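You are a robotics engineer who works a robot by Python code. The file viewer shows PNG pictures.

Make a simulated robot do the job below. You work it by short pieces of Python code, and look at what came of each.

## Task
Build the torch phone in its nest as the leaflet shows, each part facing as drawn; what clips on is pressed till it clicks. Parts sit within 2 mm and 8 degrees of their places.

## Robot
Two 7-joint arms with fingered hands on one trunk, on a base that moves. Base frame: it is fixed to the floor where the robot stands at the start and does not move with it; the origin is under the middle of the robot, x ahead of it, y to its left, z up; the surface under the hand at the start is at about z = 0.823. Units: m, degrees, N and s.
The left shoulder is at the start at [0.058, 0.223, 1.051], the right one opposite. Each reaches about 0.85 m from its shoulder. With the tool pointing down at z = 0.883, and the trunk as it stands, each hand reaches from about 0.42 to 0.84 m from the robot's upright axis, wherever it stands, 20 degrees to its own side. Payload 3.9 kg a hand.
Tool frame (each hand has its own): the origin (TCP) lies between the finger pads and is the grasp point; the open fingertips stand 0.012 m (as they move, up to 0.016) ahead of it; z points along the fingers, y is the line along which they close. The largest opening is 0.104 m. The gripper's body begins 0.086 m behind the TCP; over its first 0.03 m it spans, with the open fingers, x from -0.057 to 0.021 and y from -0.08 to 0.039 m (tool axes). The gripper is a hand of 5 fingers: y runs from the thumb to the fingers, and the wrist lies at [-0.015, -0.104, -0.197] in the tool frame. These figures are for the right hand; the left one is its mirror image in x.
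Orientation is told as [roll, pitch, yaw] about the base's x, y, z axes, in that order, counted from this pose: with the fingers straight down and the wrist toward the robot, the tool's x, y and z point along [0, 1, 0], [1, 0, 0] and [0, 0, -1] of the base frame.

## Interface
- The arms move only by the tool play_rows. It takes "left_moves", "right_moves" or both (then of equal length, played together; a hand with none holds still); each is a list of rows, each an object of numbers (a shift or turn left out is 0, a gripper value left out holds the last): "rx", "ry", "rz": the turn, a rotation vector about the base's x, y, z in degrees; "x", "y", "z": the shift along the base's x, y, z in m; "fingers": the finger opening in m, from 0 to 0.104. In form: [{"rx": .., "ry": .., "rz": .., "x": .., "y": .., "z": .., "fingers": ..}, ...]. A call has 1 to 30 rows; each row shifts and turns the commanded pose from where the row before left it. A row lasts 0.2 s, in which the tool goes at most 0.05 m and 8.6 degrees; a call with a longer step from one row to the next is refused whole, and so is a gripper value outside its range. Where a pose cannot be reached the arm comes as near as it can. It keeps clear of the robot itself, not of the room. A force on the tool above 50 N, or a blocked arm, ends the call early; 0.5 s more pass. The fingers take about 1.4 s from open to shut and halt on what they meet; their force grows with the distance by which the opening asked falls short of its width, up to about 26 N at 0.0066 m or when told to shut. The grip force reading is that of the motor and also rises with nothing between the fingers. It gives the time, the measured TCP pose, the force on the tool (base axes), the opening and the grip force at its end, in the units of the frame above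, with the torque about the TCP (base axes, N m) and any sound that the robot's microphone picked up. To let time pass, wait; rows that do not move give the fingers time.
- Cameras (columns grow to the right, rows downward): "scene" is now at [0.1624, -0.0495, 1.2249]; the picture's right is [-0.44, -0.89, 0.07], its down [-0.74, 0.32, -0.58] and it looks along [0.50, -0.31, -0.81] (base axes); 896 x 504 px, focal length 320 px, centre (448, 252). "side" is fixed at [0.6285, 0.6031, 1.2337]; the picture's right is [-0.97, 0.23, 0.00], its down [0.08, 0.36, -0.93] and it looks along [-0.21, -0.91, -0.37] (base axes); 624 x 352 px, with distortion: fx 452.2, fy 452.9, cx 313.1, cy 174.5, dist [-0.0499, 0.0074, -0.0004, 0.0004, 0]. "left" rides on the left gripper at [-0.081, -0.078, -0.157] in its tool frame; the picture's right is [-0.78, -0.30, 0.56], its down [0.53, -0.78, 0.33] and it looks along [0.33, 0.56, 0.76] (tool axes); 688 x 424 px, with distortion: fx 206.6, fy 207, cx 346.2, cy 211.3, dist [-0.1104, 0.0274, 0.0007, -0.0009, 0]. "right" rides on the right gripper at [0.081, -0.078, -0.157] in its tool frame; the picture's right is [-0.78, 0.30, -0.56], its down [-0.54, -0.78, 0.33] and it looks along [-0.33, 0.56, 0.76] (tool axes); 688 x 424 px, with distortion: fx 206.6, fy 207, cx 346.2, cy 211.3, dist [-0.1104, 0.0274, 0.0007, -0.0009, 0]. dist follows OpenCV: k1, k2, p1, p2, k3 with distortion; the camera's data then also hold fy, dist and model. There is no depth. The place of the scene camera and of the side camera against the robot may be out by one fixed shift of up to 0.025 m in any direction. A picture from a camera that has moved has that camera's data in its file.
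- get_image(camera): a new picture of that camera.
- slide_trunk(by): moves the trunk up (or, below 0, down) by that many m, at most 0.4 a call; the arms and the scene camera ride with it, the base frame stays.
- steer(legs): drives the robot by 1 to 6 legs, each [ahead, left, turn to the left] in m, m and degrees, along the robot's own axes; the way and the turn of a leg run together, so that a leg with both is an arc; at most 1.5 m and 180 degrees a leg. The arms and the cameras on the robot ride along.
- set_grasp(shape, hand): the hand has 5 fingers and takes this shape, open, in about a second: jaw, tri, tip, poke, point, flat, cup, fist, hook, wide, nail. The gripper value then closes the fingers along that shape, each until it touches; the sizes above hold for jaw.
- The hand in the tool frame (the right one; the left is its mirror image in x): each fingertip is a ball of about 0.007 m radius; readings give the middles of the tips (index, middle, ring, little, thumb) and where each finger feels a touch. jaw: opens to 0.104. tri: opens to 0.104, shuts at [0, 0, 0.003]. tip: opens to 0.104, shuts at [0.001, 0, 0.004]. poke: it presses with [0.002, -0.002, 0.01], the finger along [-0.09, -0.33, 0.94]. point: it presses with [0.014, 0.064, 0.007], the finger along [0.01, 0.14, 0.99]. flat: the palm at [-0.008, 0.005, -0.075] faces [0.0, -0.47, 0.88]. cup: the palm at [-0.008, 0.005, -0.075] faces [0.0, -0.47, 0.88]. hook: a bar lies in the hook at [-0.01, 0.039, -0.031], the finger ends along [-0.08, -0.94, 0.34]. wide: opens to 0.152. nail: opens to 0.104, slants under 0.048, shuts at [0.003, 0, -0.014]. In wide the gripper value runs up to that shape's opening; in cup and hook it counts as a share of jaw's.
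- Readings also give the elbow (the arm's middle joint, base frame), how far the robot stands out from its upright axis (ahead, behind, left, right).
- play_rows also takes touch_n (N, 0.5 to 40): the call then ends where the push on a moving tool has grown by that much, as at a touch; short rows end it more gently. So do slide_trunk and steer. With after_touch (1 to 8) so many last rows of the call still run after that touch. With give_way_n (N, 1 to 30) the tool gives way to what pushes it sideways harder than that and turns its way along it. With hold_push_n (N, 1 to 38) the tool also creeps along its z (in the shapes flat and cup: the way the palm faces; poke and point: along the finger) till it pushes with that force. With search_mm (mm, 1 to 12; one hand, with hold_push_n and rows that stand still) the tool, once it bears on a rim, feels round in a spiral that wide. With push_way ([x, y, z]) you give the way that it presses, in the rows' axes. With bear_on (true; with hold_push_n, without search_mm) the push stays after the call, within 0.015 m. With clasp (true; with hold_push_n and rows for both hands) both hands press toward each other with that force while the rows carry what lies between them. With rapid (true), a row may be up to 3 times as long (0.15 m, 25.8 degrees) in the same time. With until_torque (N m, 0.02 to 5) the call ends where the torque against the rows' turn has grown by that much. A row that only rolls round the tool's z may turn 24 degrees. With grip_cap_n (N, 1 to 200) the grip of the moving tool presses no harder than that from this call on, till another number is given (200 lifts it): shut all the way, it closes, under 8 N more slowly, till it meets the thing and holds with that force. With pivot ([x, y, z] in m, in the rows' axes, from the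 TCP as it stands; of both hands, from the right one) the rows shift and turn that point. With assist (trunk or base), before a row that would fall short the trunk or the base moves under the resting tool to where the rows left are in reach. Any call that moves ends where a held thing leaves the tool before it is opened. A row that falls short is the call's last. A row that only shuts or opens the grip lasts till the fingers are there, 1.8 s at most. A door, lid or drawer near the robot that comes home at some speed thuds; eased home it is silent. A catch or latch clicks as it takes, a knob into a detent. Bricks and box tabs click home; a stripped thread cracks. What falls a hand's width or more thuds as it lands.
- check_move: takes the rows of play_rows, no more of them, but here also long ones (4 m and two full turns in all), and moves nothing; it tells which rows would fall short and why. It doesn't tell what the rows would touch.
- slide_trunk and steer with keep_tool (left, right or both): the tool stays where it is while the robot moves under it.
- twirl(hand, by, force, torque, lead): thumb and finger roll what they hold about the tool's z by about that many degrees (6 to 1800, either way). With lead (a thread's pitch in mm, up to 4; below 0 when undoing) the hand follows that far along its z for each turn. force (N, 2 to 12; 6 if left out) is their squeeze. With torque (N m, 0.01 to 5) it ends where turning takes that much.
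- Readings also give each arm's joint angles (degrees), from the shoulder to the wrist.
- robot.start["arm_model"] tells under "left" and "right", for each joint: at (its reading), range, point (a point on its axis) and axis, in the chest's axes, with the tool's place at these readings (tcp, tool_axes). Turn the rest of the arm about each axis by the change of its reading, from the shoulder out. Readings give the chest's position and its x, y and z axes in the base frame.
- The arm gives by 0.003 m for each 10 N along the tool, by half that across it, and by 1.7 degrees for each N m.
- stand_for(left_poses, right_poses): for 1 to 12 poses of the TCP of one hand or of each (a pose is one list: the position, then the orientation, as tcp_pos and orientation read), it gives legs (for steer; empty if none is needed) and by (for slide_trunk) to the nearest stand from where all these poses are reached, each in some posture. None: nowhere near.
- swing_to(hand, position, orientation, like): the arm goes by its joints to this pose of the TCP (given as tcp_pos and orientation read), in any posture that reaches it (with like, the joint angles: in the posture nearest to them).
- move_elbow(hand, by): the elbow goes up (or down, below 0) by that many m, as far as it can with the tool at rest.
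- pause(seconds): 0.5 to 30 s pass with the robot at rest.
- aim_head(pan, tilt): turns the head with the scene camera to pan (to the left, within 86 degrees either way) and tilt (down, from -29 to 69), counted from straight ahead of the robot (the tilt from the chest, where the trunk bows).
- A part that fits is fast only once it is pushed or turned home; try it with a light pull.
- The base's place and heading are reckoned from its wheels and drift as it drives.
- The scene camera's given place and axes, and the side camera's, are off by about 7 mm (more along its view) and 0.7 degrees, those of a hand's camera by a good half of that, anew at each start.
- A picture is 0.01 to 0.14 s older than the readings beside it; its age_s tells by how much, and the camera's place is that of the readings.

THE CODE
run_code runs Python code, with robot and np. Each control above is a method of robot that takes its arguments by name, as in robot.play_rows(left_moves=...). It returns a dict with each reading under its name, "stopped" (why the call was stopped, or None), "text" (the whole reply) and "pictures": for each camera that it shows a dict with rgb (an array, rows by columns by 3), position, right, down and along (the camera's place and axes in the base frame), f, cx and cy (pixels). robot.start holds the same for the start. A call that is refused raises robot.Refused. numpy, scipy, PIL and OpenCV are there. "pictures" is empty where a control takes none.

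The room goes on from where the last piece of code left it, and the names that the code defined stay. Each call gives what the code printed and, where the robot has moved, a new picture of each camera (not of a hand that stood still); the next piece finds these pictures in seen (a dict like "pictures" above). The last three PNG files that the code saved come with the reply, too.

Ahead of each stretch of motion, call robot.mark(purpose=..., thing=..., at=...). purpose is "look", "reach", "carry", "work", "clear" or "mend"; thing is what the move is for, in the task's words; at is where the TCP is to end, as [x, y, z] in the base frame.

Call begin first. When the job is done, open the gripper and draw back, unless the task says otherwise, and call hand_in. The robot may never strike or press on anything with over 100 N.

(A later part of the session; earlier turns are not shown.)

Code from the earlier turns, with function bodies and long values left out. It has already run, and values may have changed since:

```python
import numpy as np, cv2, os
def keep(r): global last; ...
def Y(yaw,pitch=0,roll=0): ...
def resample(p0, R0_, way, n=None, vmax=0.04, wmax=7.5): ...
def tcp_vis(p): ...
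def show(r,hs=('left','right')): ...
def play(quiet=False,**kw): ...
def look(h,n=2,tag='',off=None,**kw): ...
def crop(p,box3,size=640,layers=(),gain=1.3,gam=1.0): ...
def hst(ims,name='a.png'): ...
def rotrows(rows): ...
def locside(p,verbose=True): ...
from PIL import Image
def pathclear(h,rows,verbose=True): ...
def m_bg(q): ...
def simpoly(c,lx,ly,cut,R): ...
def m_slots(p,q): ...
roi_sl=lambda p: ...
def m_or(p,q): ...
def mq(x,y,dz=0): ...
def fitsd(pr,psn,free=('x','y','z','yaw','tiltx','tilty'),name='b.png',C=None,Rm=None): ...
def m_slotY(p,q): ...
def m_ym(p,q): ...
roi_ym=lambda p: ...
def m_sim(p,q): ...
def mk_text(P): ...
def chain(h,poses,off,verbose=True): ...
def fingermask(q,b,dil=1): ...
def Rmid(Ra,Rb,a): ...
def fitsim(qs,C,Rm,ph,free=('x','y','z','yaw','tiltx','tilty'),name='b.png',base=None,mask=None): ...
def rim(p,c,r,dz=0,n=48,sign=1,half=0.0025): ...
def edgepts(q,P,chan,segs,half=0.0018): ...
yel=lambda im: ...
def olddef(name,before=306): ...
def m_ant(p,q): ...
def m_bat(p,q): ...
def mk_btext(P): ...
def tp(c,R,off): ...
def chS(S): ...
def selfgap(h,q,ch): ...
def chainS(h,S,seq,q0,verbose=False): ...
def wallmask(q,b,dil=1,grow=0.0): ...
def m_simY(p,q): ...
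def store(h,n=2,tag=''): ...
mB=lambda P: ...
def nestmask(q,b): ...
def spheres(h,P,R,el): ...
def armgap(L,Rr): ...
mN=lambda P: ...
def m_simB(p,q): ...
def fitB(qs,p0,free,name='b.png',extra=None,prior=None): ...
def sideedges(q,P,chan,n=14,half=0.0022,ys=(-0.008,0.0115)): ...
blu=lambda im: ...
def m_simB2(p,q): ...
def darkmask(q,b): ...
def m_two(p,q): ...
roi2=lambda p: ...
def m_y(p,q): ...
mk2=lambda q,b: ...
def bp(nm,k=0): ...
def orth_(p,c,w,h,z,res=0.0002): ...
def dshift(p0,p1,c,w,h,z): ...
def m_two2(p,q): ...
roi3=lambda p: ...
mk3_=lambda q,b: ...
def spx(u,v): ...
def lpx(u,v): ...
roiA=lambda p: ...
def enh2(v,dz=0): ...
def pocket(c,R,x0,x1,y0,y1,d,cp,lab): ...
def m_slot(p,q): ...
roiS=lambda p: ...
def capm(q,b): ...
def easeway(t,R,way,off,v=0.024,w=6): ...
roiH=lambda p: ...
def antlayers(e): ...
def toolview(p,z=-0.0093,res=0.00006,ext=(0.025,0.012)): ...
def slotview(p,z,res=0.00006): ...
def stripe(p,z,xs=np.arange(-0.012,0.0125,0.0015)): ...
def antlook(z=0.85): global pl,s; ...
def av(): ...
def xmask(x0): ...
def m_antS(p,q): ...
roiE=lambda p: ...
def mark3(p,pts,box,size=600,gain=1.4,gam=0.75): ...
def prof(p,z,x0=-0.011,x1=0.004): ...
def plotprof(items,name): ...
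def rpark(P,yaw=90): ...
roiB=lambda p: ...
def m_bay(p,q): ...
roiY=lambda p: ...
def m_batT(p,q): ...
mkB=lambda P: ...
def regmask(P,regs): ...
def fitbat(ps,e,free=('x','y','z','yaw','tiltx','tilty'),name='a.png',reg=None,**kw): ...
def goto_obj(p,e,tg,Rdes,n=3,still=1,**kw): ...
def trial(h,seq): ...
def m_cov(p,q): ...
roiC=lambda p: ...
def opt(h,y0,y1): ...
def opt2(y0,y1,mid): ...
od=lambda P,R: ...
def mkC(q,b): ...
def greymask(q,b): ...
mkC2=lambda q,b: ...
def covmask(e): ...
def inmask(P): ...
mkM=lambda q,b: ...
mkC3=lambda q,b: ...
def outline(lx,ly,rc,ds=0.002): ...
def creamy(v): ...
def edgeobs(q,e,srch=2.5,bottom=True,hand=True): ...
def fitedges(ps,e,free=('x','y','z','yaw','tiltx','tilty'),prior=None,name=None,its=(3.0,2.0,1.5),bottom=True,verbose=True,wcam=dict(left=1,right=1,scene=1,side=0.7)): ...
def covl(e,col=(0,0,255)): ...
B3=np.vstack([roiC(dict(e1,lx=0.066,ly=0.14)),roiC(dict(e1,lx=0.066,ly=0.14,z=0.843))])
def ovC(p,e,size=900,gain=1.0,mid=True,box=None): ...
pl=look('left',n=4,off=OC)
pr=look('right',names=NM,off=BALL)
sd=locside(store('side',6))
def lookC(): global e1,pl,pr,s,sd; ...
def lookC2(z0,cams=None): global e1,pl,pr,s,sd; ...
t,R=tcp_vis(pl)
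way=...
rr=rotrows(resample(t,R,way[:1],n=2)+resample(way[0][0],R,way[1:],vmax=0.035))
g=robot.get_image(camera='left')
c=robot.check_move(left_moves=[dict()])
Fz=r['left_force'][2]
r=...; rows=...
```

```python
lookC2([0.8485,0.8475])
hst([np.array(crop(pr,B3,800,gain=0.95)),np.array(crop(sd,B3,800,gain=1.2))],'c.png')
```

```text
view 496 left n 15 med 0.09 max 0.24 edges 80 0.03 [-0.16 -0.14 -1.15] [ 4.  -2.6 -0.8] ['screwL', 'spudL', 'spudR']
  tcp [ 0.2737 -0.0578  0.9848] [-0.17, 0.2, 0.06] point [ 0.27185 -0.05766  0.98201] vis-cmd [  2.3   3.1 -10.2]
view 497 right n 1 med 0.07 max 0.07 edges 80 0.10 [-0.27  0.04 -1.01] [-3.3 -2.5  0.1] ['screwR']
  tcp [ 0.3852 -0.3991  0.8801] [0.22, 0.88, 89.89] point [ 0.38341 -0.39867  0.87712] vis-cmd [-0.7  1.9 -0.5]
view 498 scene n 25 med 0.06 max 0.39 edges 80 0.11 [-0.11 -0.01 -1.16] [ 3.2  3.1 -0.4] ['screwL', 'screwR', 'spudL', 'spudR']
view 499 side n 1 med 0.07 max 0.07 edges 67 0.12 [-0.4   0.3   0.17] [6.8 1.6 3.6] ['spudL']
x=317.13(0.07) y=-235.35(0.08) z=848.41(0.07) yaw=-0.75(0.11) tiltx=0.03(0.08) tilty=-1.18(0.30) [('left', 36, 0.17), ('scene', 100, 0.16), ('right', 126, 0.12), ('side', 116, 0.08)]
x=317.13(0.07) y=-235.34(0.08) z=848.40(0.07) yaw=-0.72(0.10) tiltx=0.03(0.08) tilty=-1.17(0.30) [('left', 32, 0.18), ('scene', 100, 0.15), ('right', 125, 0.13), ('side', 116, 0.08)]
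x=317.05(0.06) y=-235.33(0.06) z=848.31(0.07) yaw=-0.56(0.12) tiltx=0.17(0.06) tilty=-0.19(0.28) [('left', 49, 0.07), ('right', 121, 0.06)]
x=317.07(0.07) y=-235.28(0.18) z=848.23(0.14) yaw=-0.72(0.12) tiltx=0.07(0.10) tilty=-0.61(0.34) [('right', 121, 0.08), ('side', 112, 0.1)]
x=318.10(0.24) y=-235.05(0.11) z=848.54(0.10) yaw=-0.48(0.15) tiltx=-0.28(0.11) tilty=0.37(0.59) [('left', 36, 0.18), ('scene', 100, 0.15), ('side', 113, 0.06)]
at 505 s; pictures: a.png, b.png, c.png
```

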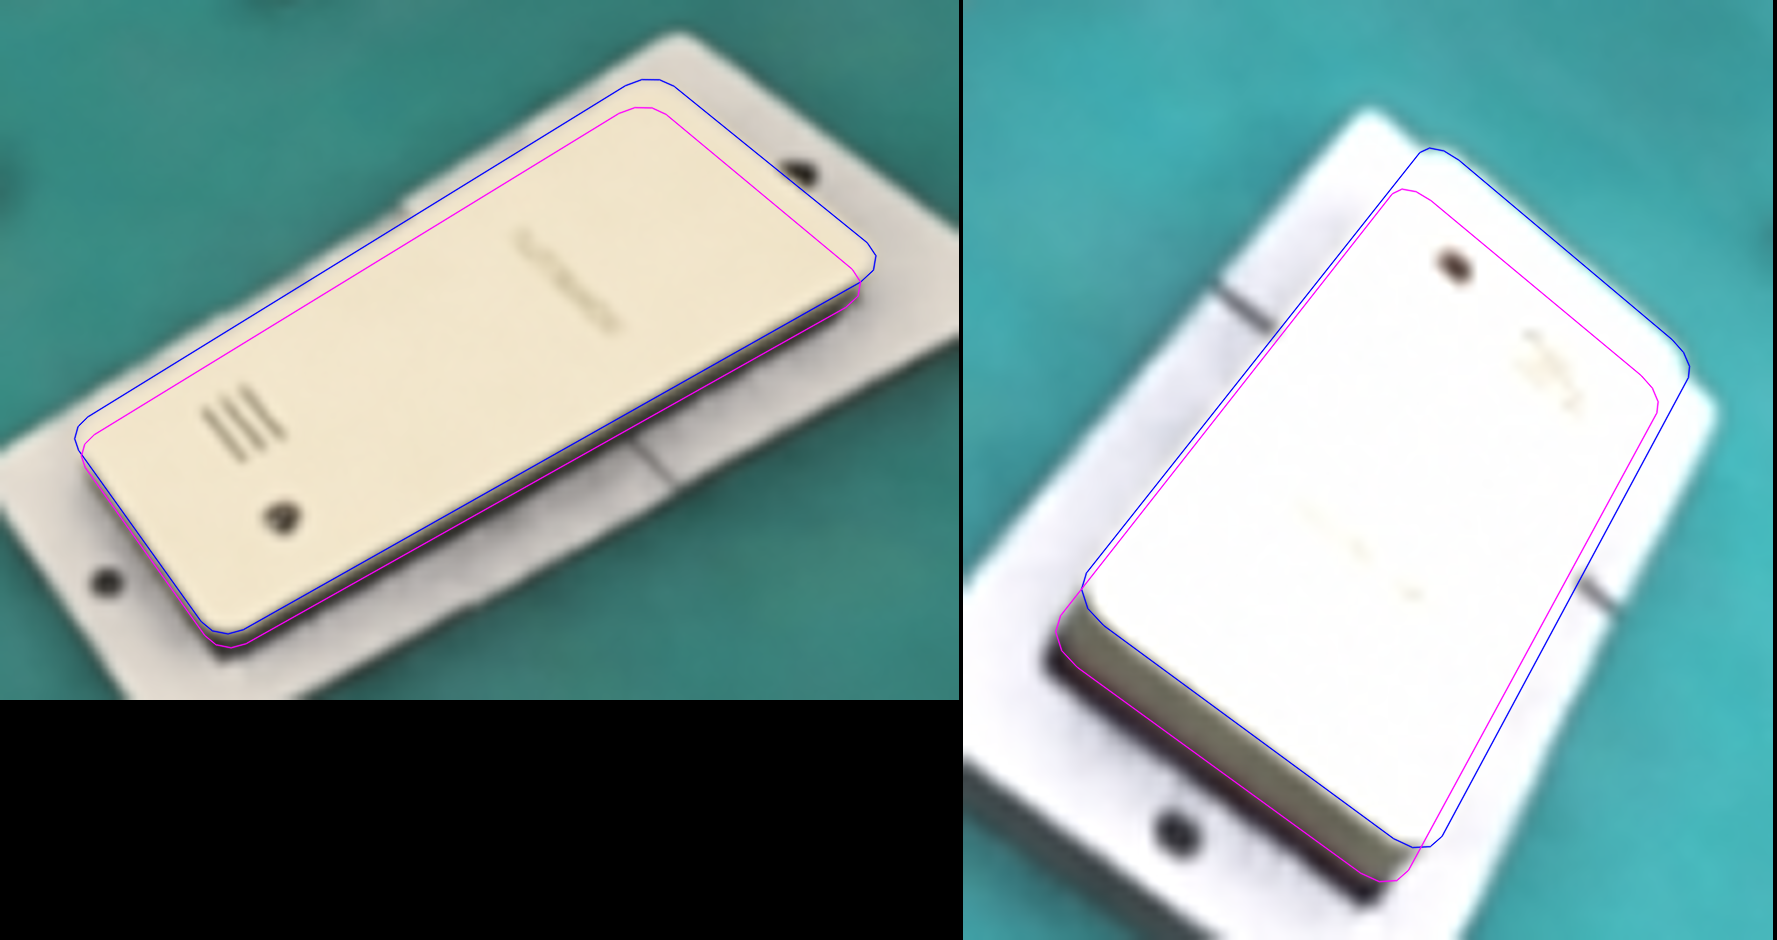

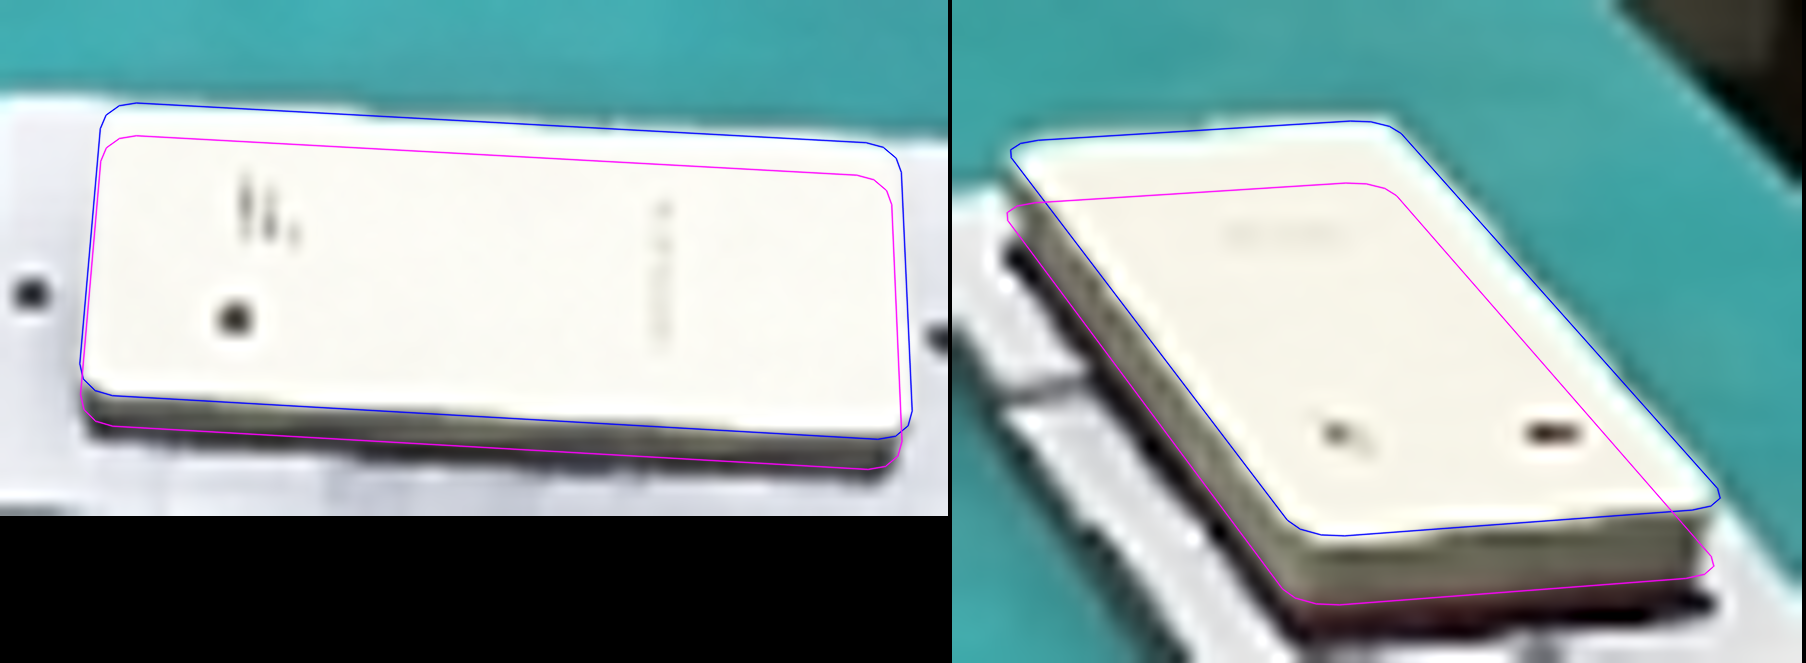

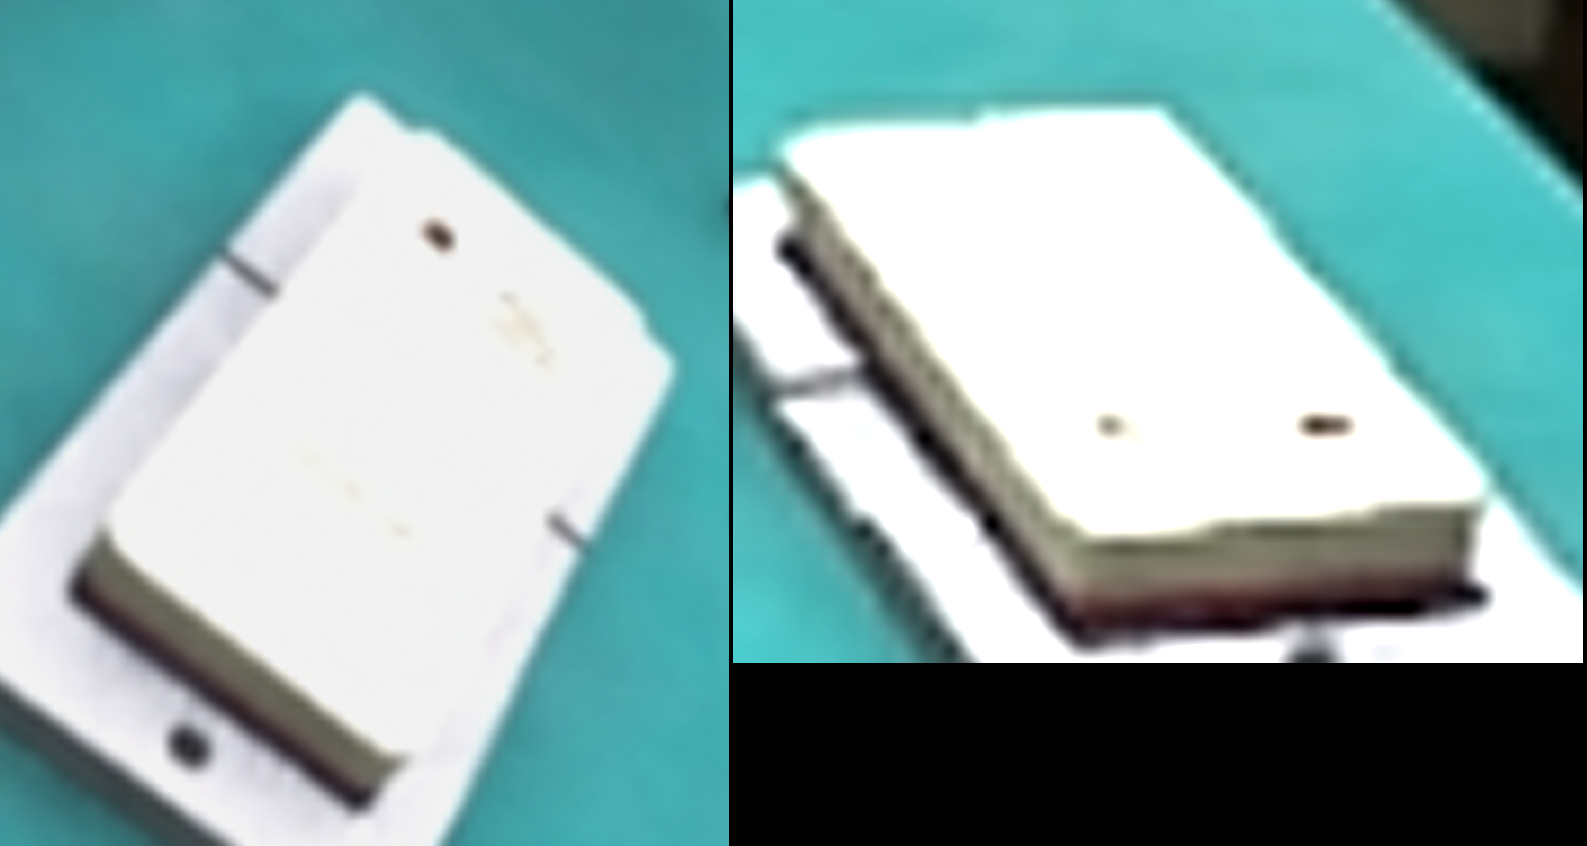

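```python
t,R=tcp_vis(pr)
way=[(t+[-0.012,0,0.035],R),(np.array([0.29,-0.42,0.985]),Y(45,0,0))]
rowsR=rotrows(resample(t,R,way,vmax=0.035))
print(len(rowsR)); print(pathclear('right',rowsR)); print(armgap([dict()]*len(rowsR),rowsR))
print(robot.check_move(right_moves=rowsR)['text'][:300]); print(last['right_finger_gap'],last['right_shape'])
```

```text
8
0 [ 0.374 -0.399  0.908] [ 71  52 -66  86 107 -76 -60] 0 [ 0.13 -0.65  1.08] [(95, 'table', 'thumbIP'), (126, 'leaflet', 'little')]
1 [ 0.363 -0.402  0.922] [ 71  56 -65  92 106 -73 -52] 0 [ 0.12 -0.66  1.09] [(109, 'table', 'thumbIP'), (142, 'leaflet', 'little')]
2 [ 0.35  -0.405  0.933] [ 71  60 -65  98 104 -69 -43] 0 [ 0.1  -0.68  1.1 ] [(119, 'table', 'thumbIP'), (156, 'leaflet', 'little')]
3 [ 0.338 -0.408  0.943] [ 71  64 -65 104 102 -66 -34] 0 [ 0.08 -0.69  1.11] [(130, 'table', 'thumbIP'), (171, 'leaflet', 'little')]
4 [ 0.326 -0.411  0.953] [ 71  68 -65 109  99 -64 -25] 0 [ 0.07 -0.7   1.11] [(140, 'table', 'thumbIP'), (186, 'leaflet', 'little')]
5 [ 0.314 -0.414  0.964] [ 72  71 -64 115  95 -62 -15] 0 [ 0.05 -0.71  1.12] [(150, 'table', 'thumbIP'), (199, 'leaflet', 'index')]
6 [ 0.301 -0.417  0.974] [ 72  74 -64 120  91 -61  -5] 0 [ 0.04 -0.72  1.13] [(160, 'table', 'thumbIP'), (212, 'leaflet', 'index')]
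7 [ 0.289 -0.42   0.984] [ 73  77 -63 125  87 -62   5] 0 [ 0.02 -0.72  1.13] [(170, 'table', 'thumbIP'), (224, 'leaflet', 'index')]
[95, 109, 119, 130, 140, 150, 160, 170]
[265, 266, 268, 268, 264, 254, 243, 232]
every row is in reach
right fingertips at the last pose, as now bent (base frame): [[0.289, -0.413, 0.983], [0.294, -0.424, 1.033], [0.304, -0.438, 1.041], [0.312, -0.448, 1.048], [0.284, -0.413, 1.027]]
0.0 poke
at 505 s; pictures: scene, side
```

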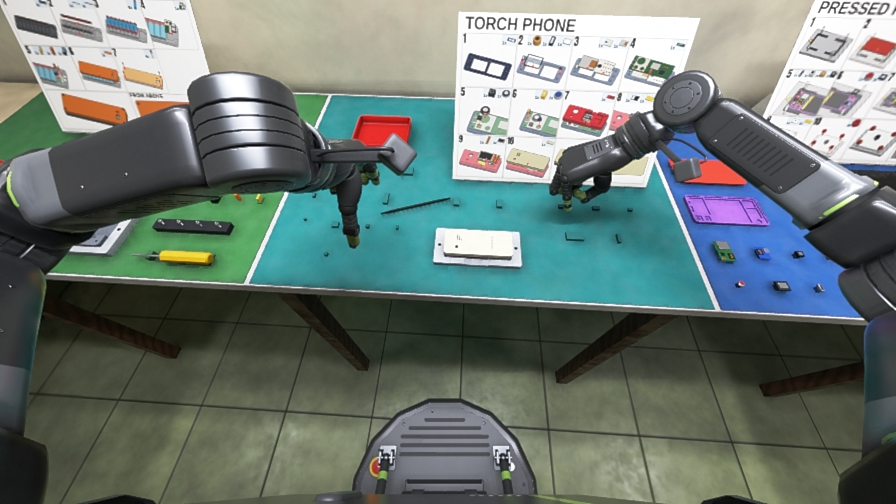

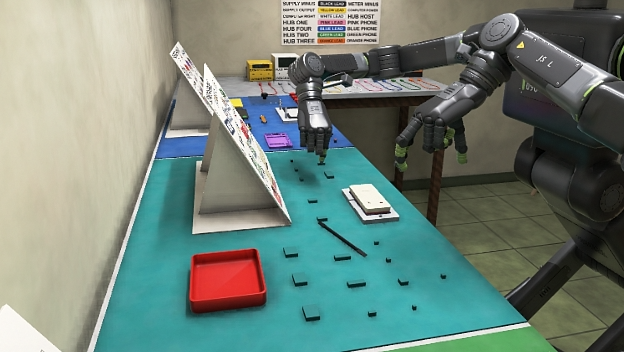

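```python
robot.mark(purpose="clear",thing="torch phone",at=[0.29,-0.42,0.985])
for w in rowsR[1:]: w['fingers']=0.1
r=play(right_moves=rowsR)
s=look('scene'); sd=locside(store('side',4))
im=Image.fromarray(np.clip(s['rgbf'],0,255).astype(np.uint8)).crop((420,0,720,290)).resize((1500,1450),Image.BICUBIC); im.save('a.png')
```

```text
t=507.8 stopped=None
 right pos [0.2902, -0.4158, 0.9851] ori [-0.2, -0.3, 46.2] F [0.9, 0.2, 0.2] meanF None gap 0.0 grip 0.1
   tips [0.0034, 0.0005, 0.0026] [0.0057, -0.0031, -0.041] touch None
view 500 scene n 29 med 0.06 max 0.33 edges 80 0.11 [-0.08 -0.01 -1.16] [ 3.6  2.6 -0.7] ['screwL', 'screwR', 'spudL', 'spudR']
view 501 side n 1 med 0.07 max 0.07 edges 67 0.13 [-0.4   0.3   0.16] [6.8 1.7 3.6] ['spudL']
at 508 s; pictures: scene, right, side, a.png
```

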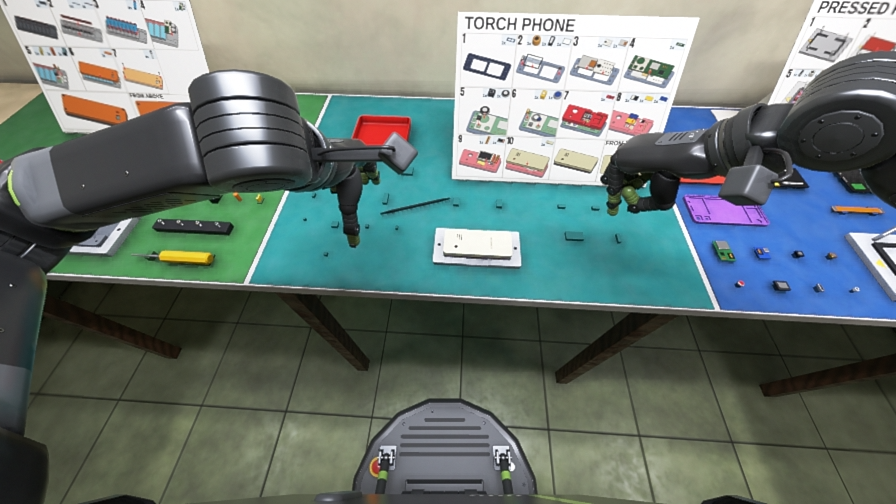

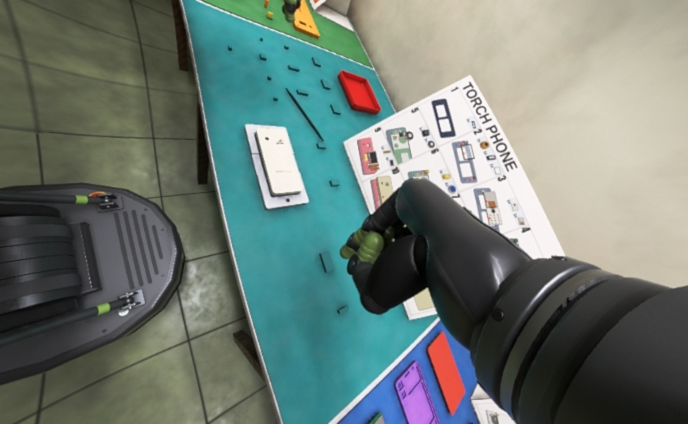

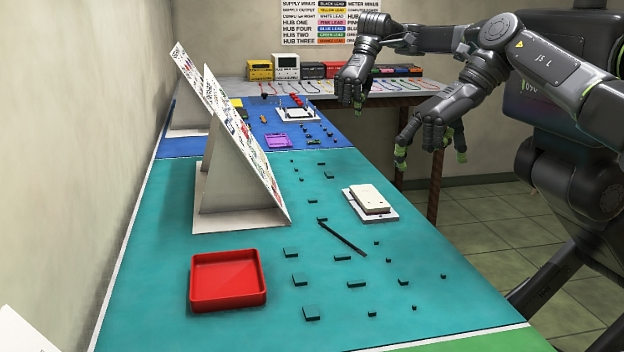

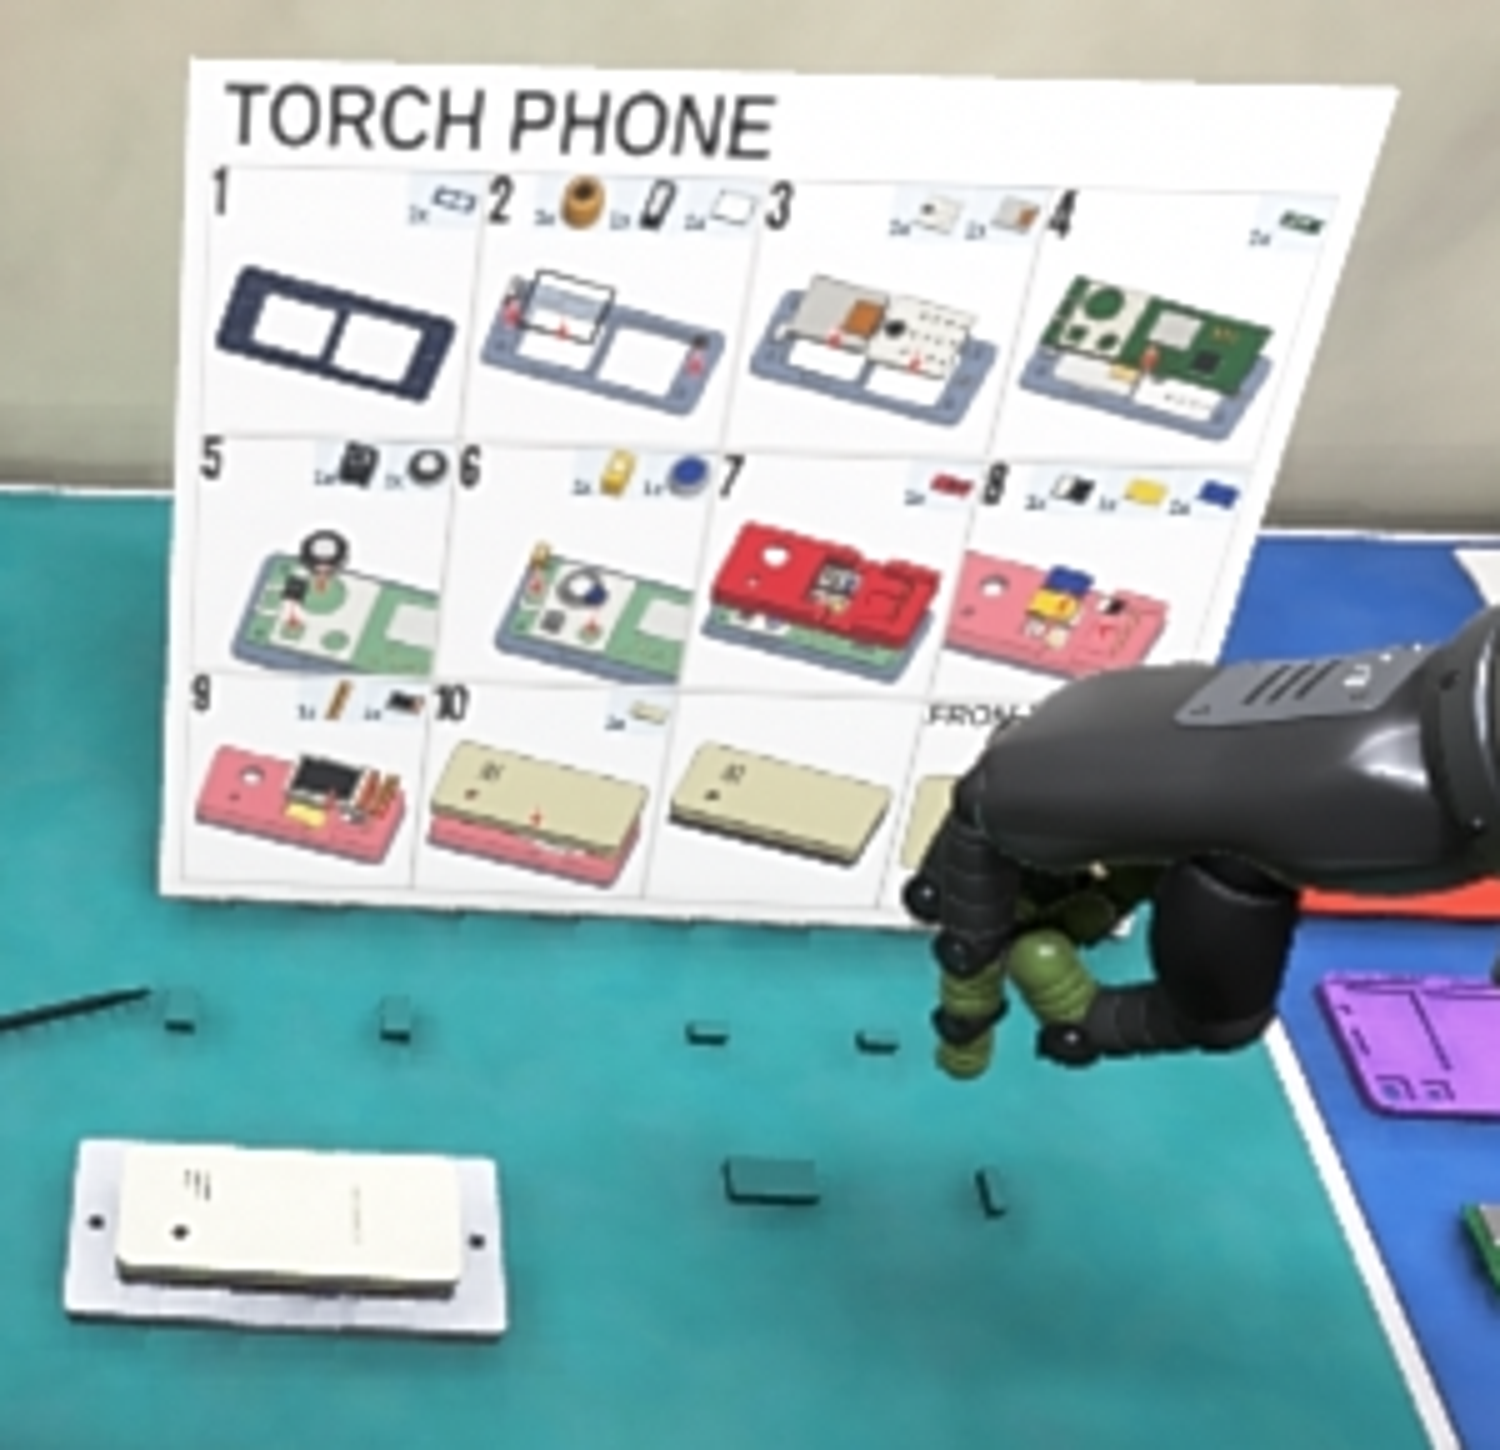

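```python
robot.mark(purpose="clear",thing="torch phone",at=[0.29,-0.42,0.985])
r=keep(robot.set_grasp(shape='jaw',hand='right')); show(r,['left','right'])
```

```text
t=508.7 stopped=None
 left pos [0.2675, -0.0547, 0.9865] ori [0.1, 0.3, 1.2] F [-0.8, 0.0, 0.5] meanF None gap 0.0942 grip 0.0
   tips [-0.0101, 0.0566, 0.0034] [0.0004, -0.0568, 0.0025] touch None
 right pos [0.2906, -0.4158, 0.985] ori [-0.1, -0.3, 46.2] F [0.0, 0.6, -0.1] meanF None gap 0.0966 grip 0.1
   tips [0.0041, 0.0541, 0.004] [0.0001, -0.056, 0.0033] touch None
at 509 s; pictures: scene, right, side
```

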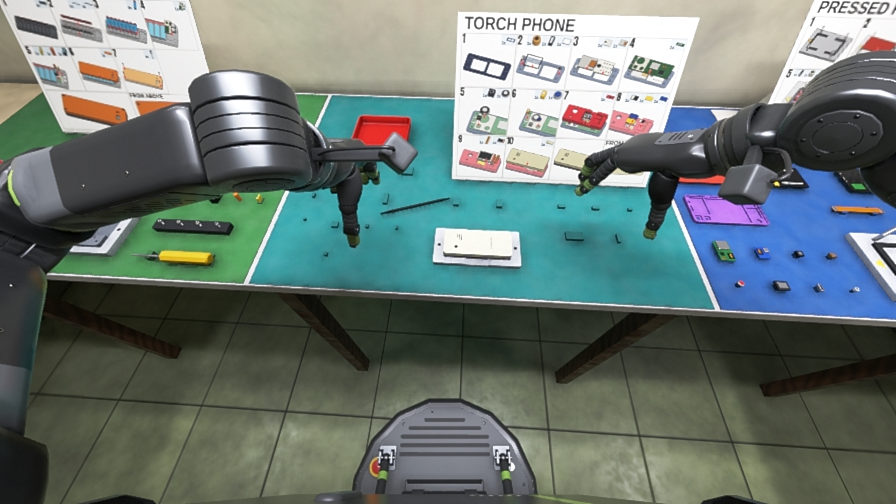

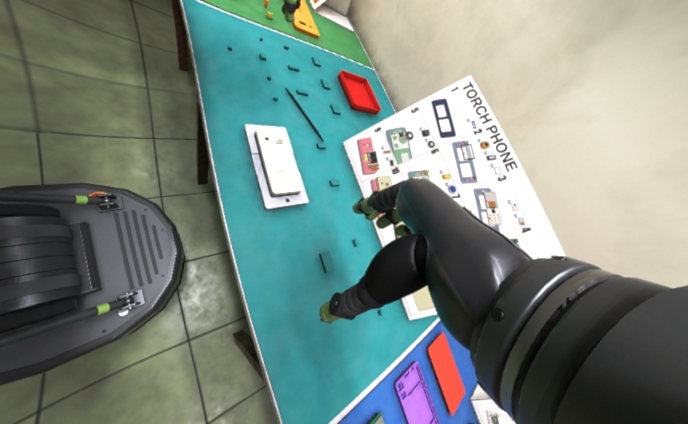

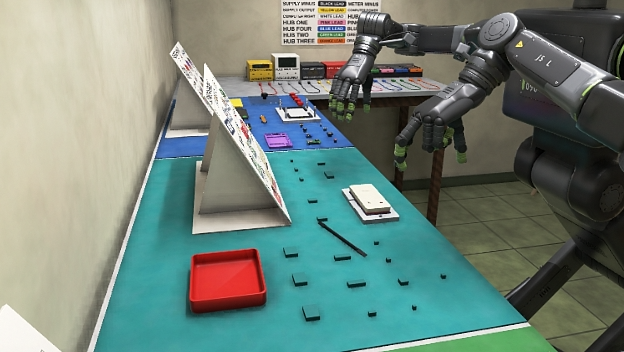

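Request:
hand_in()

```text
Handed in.
```

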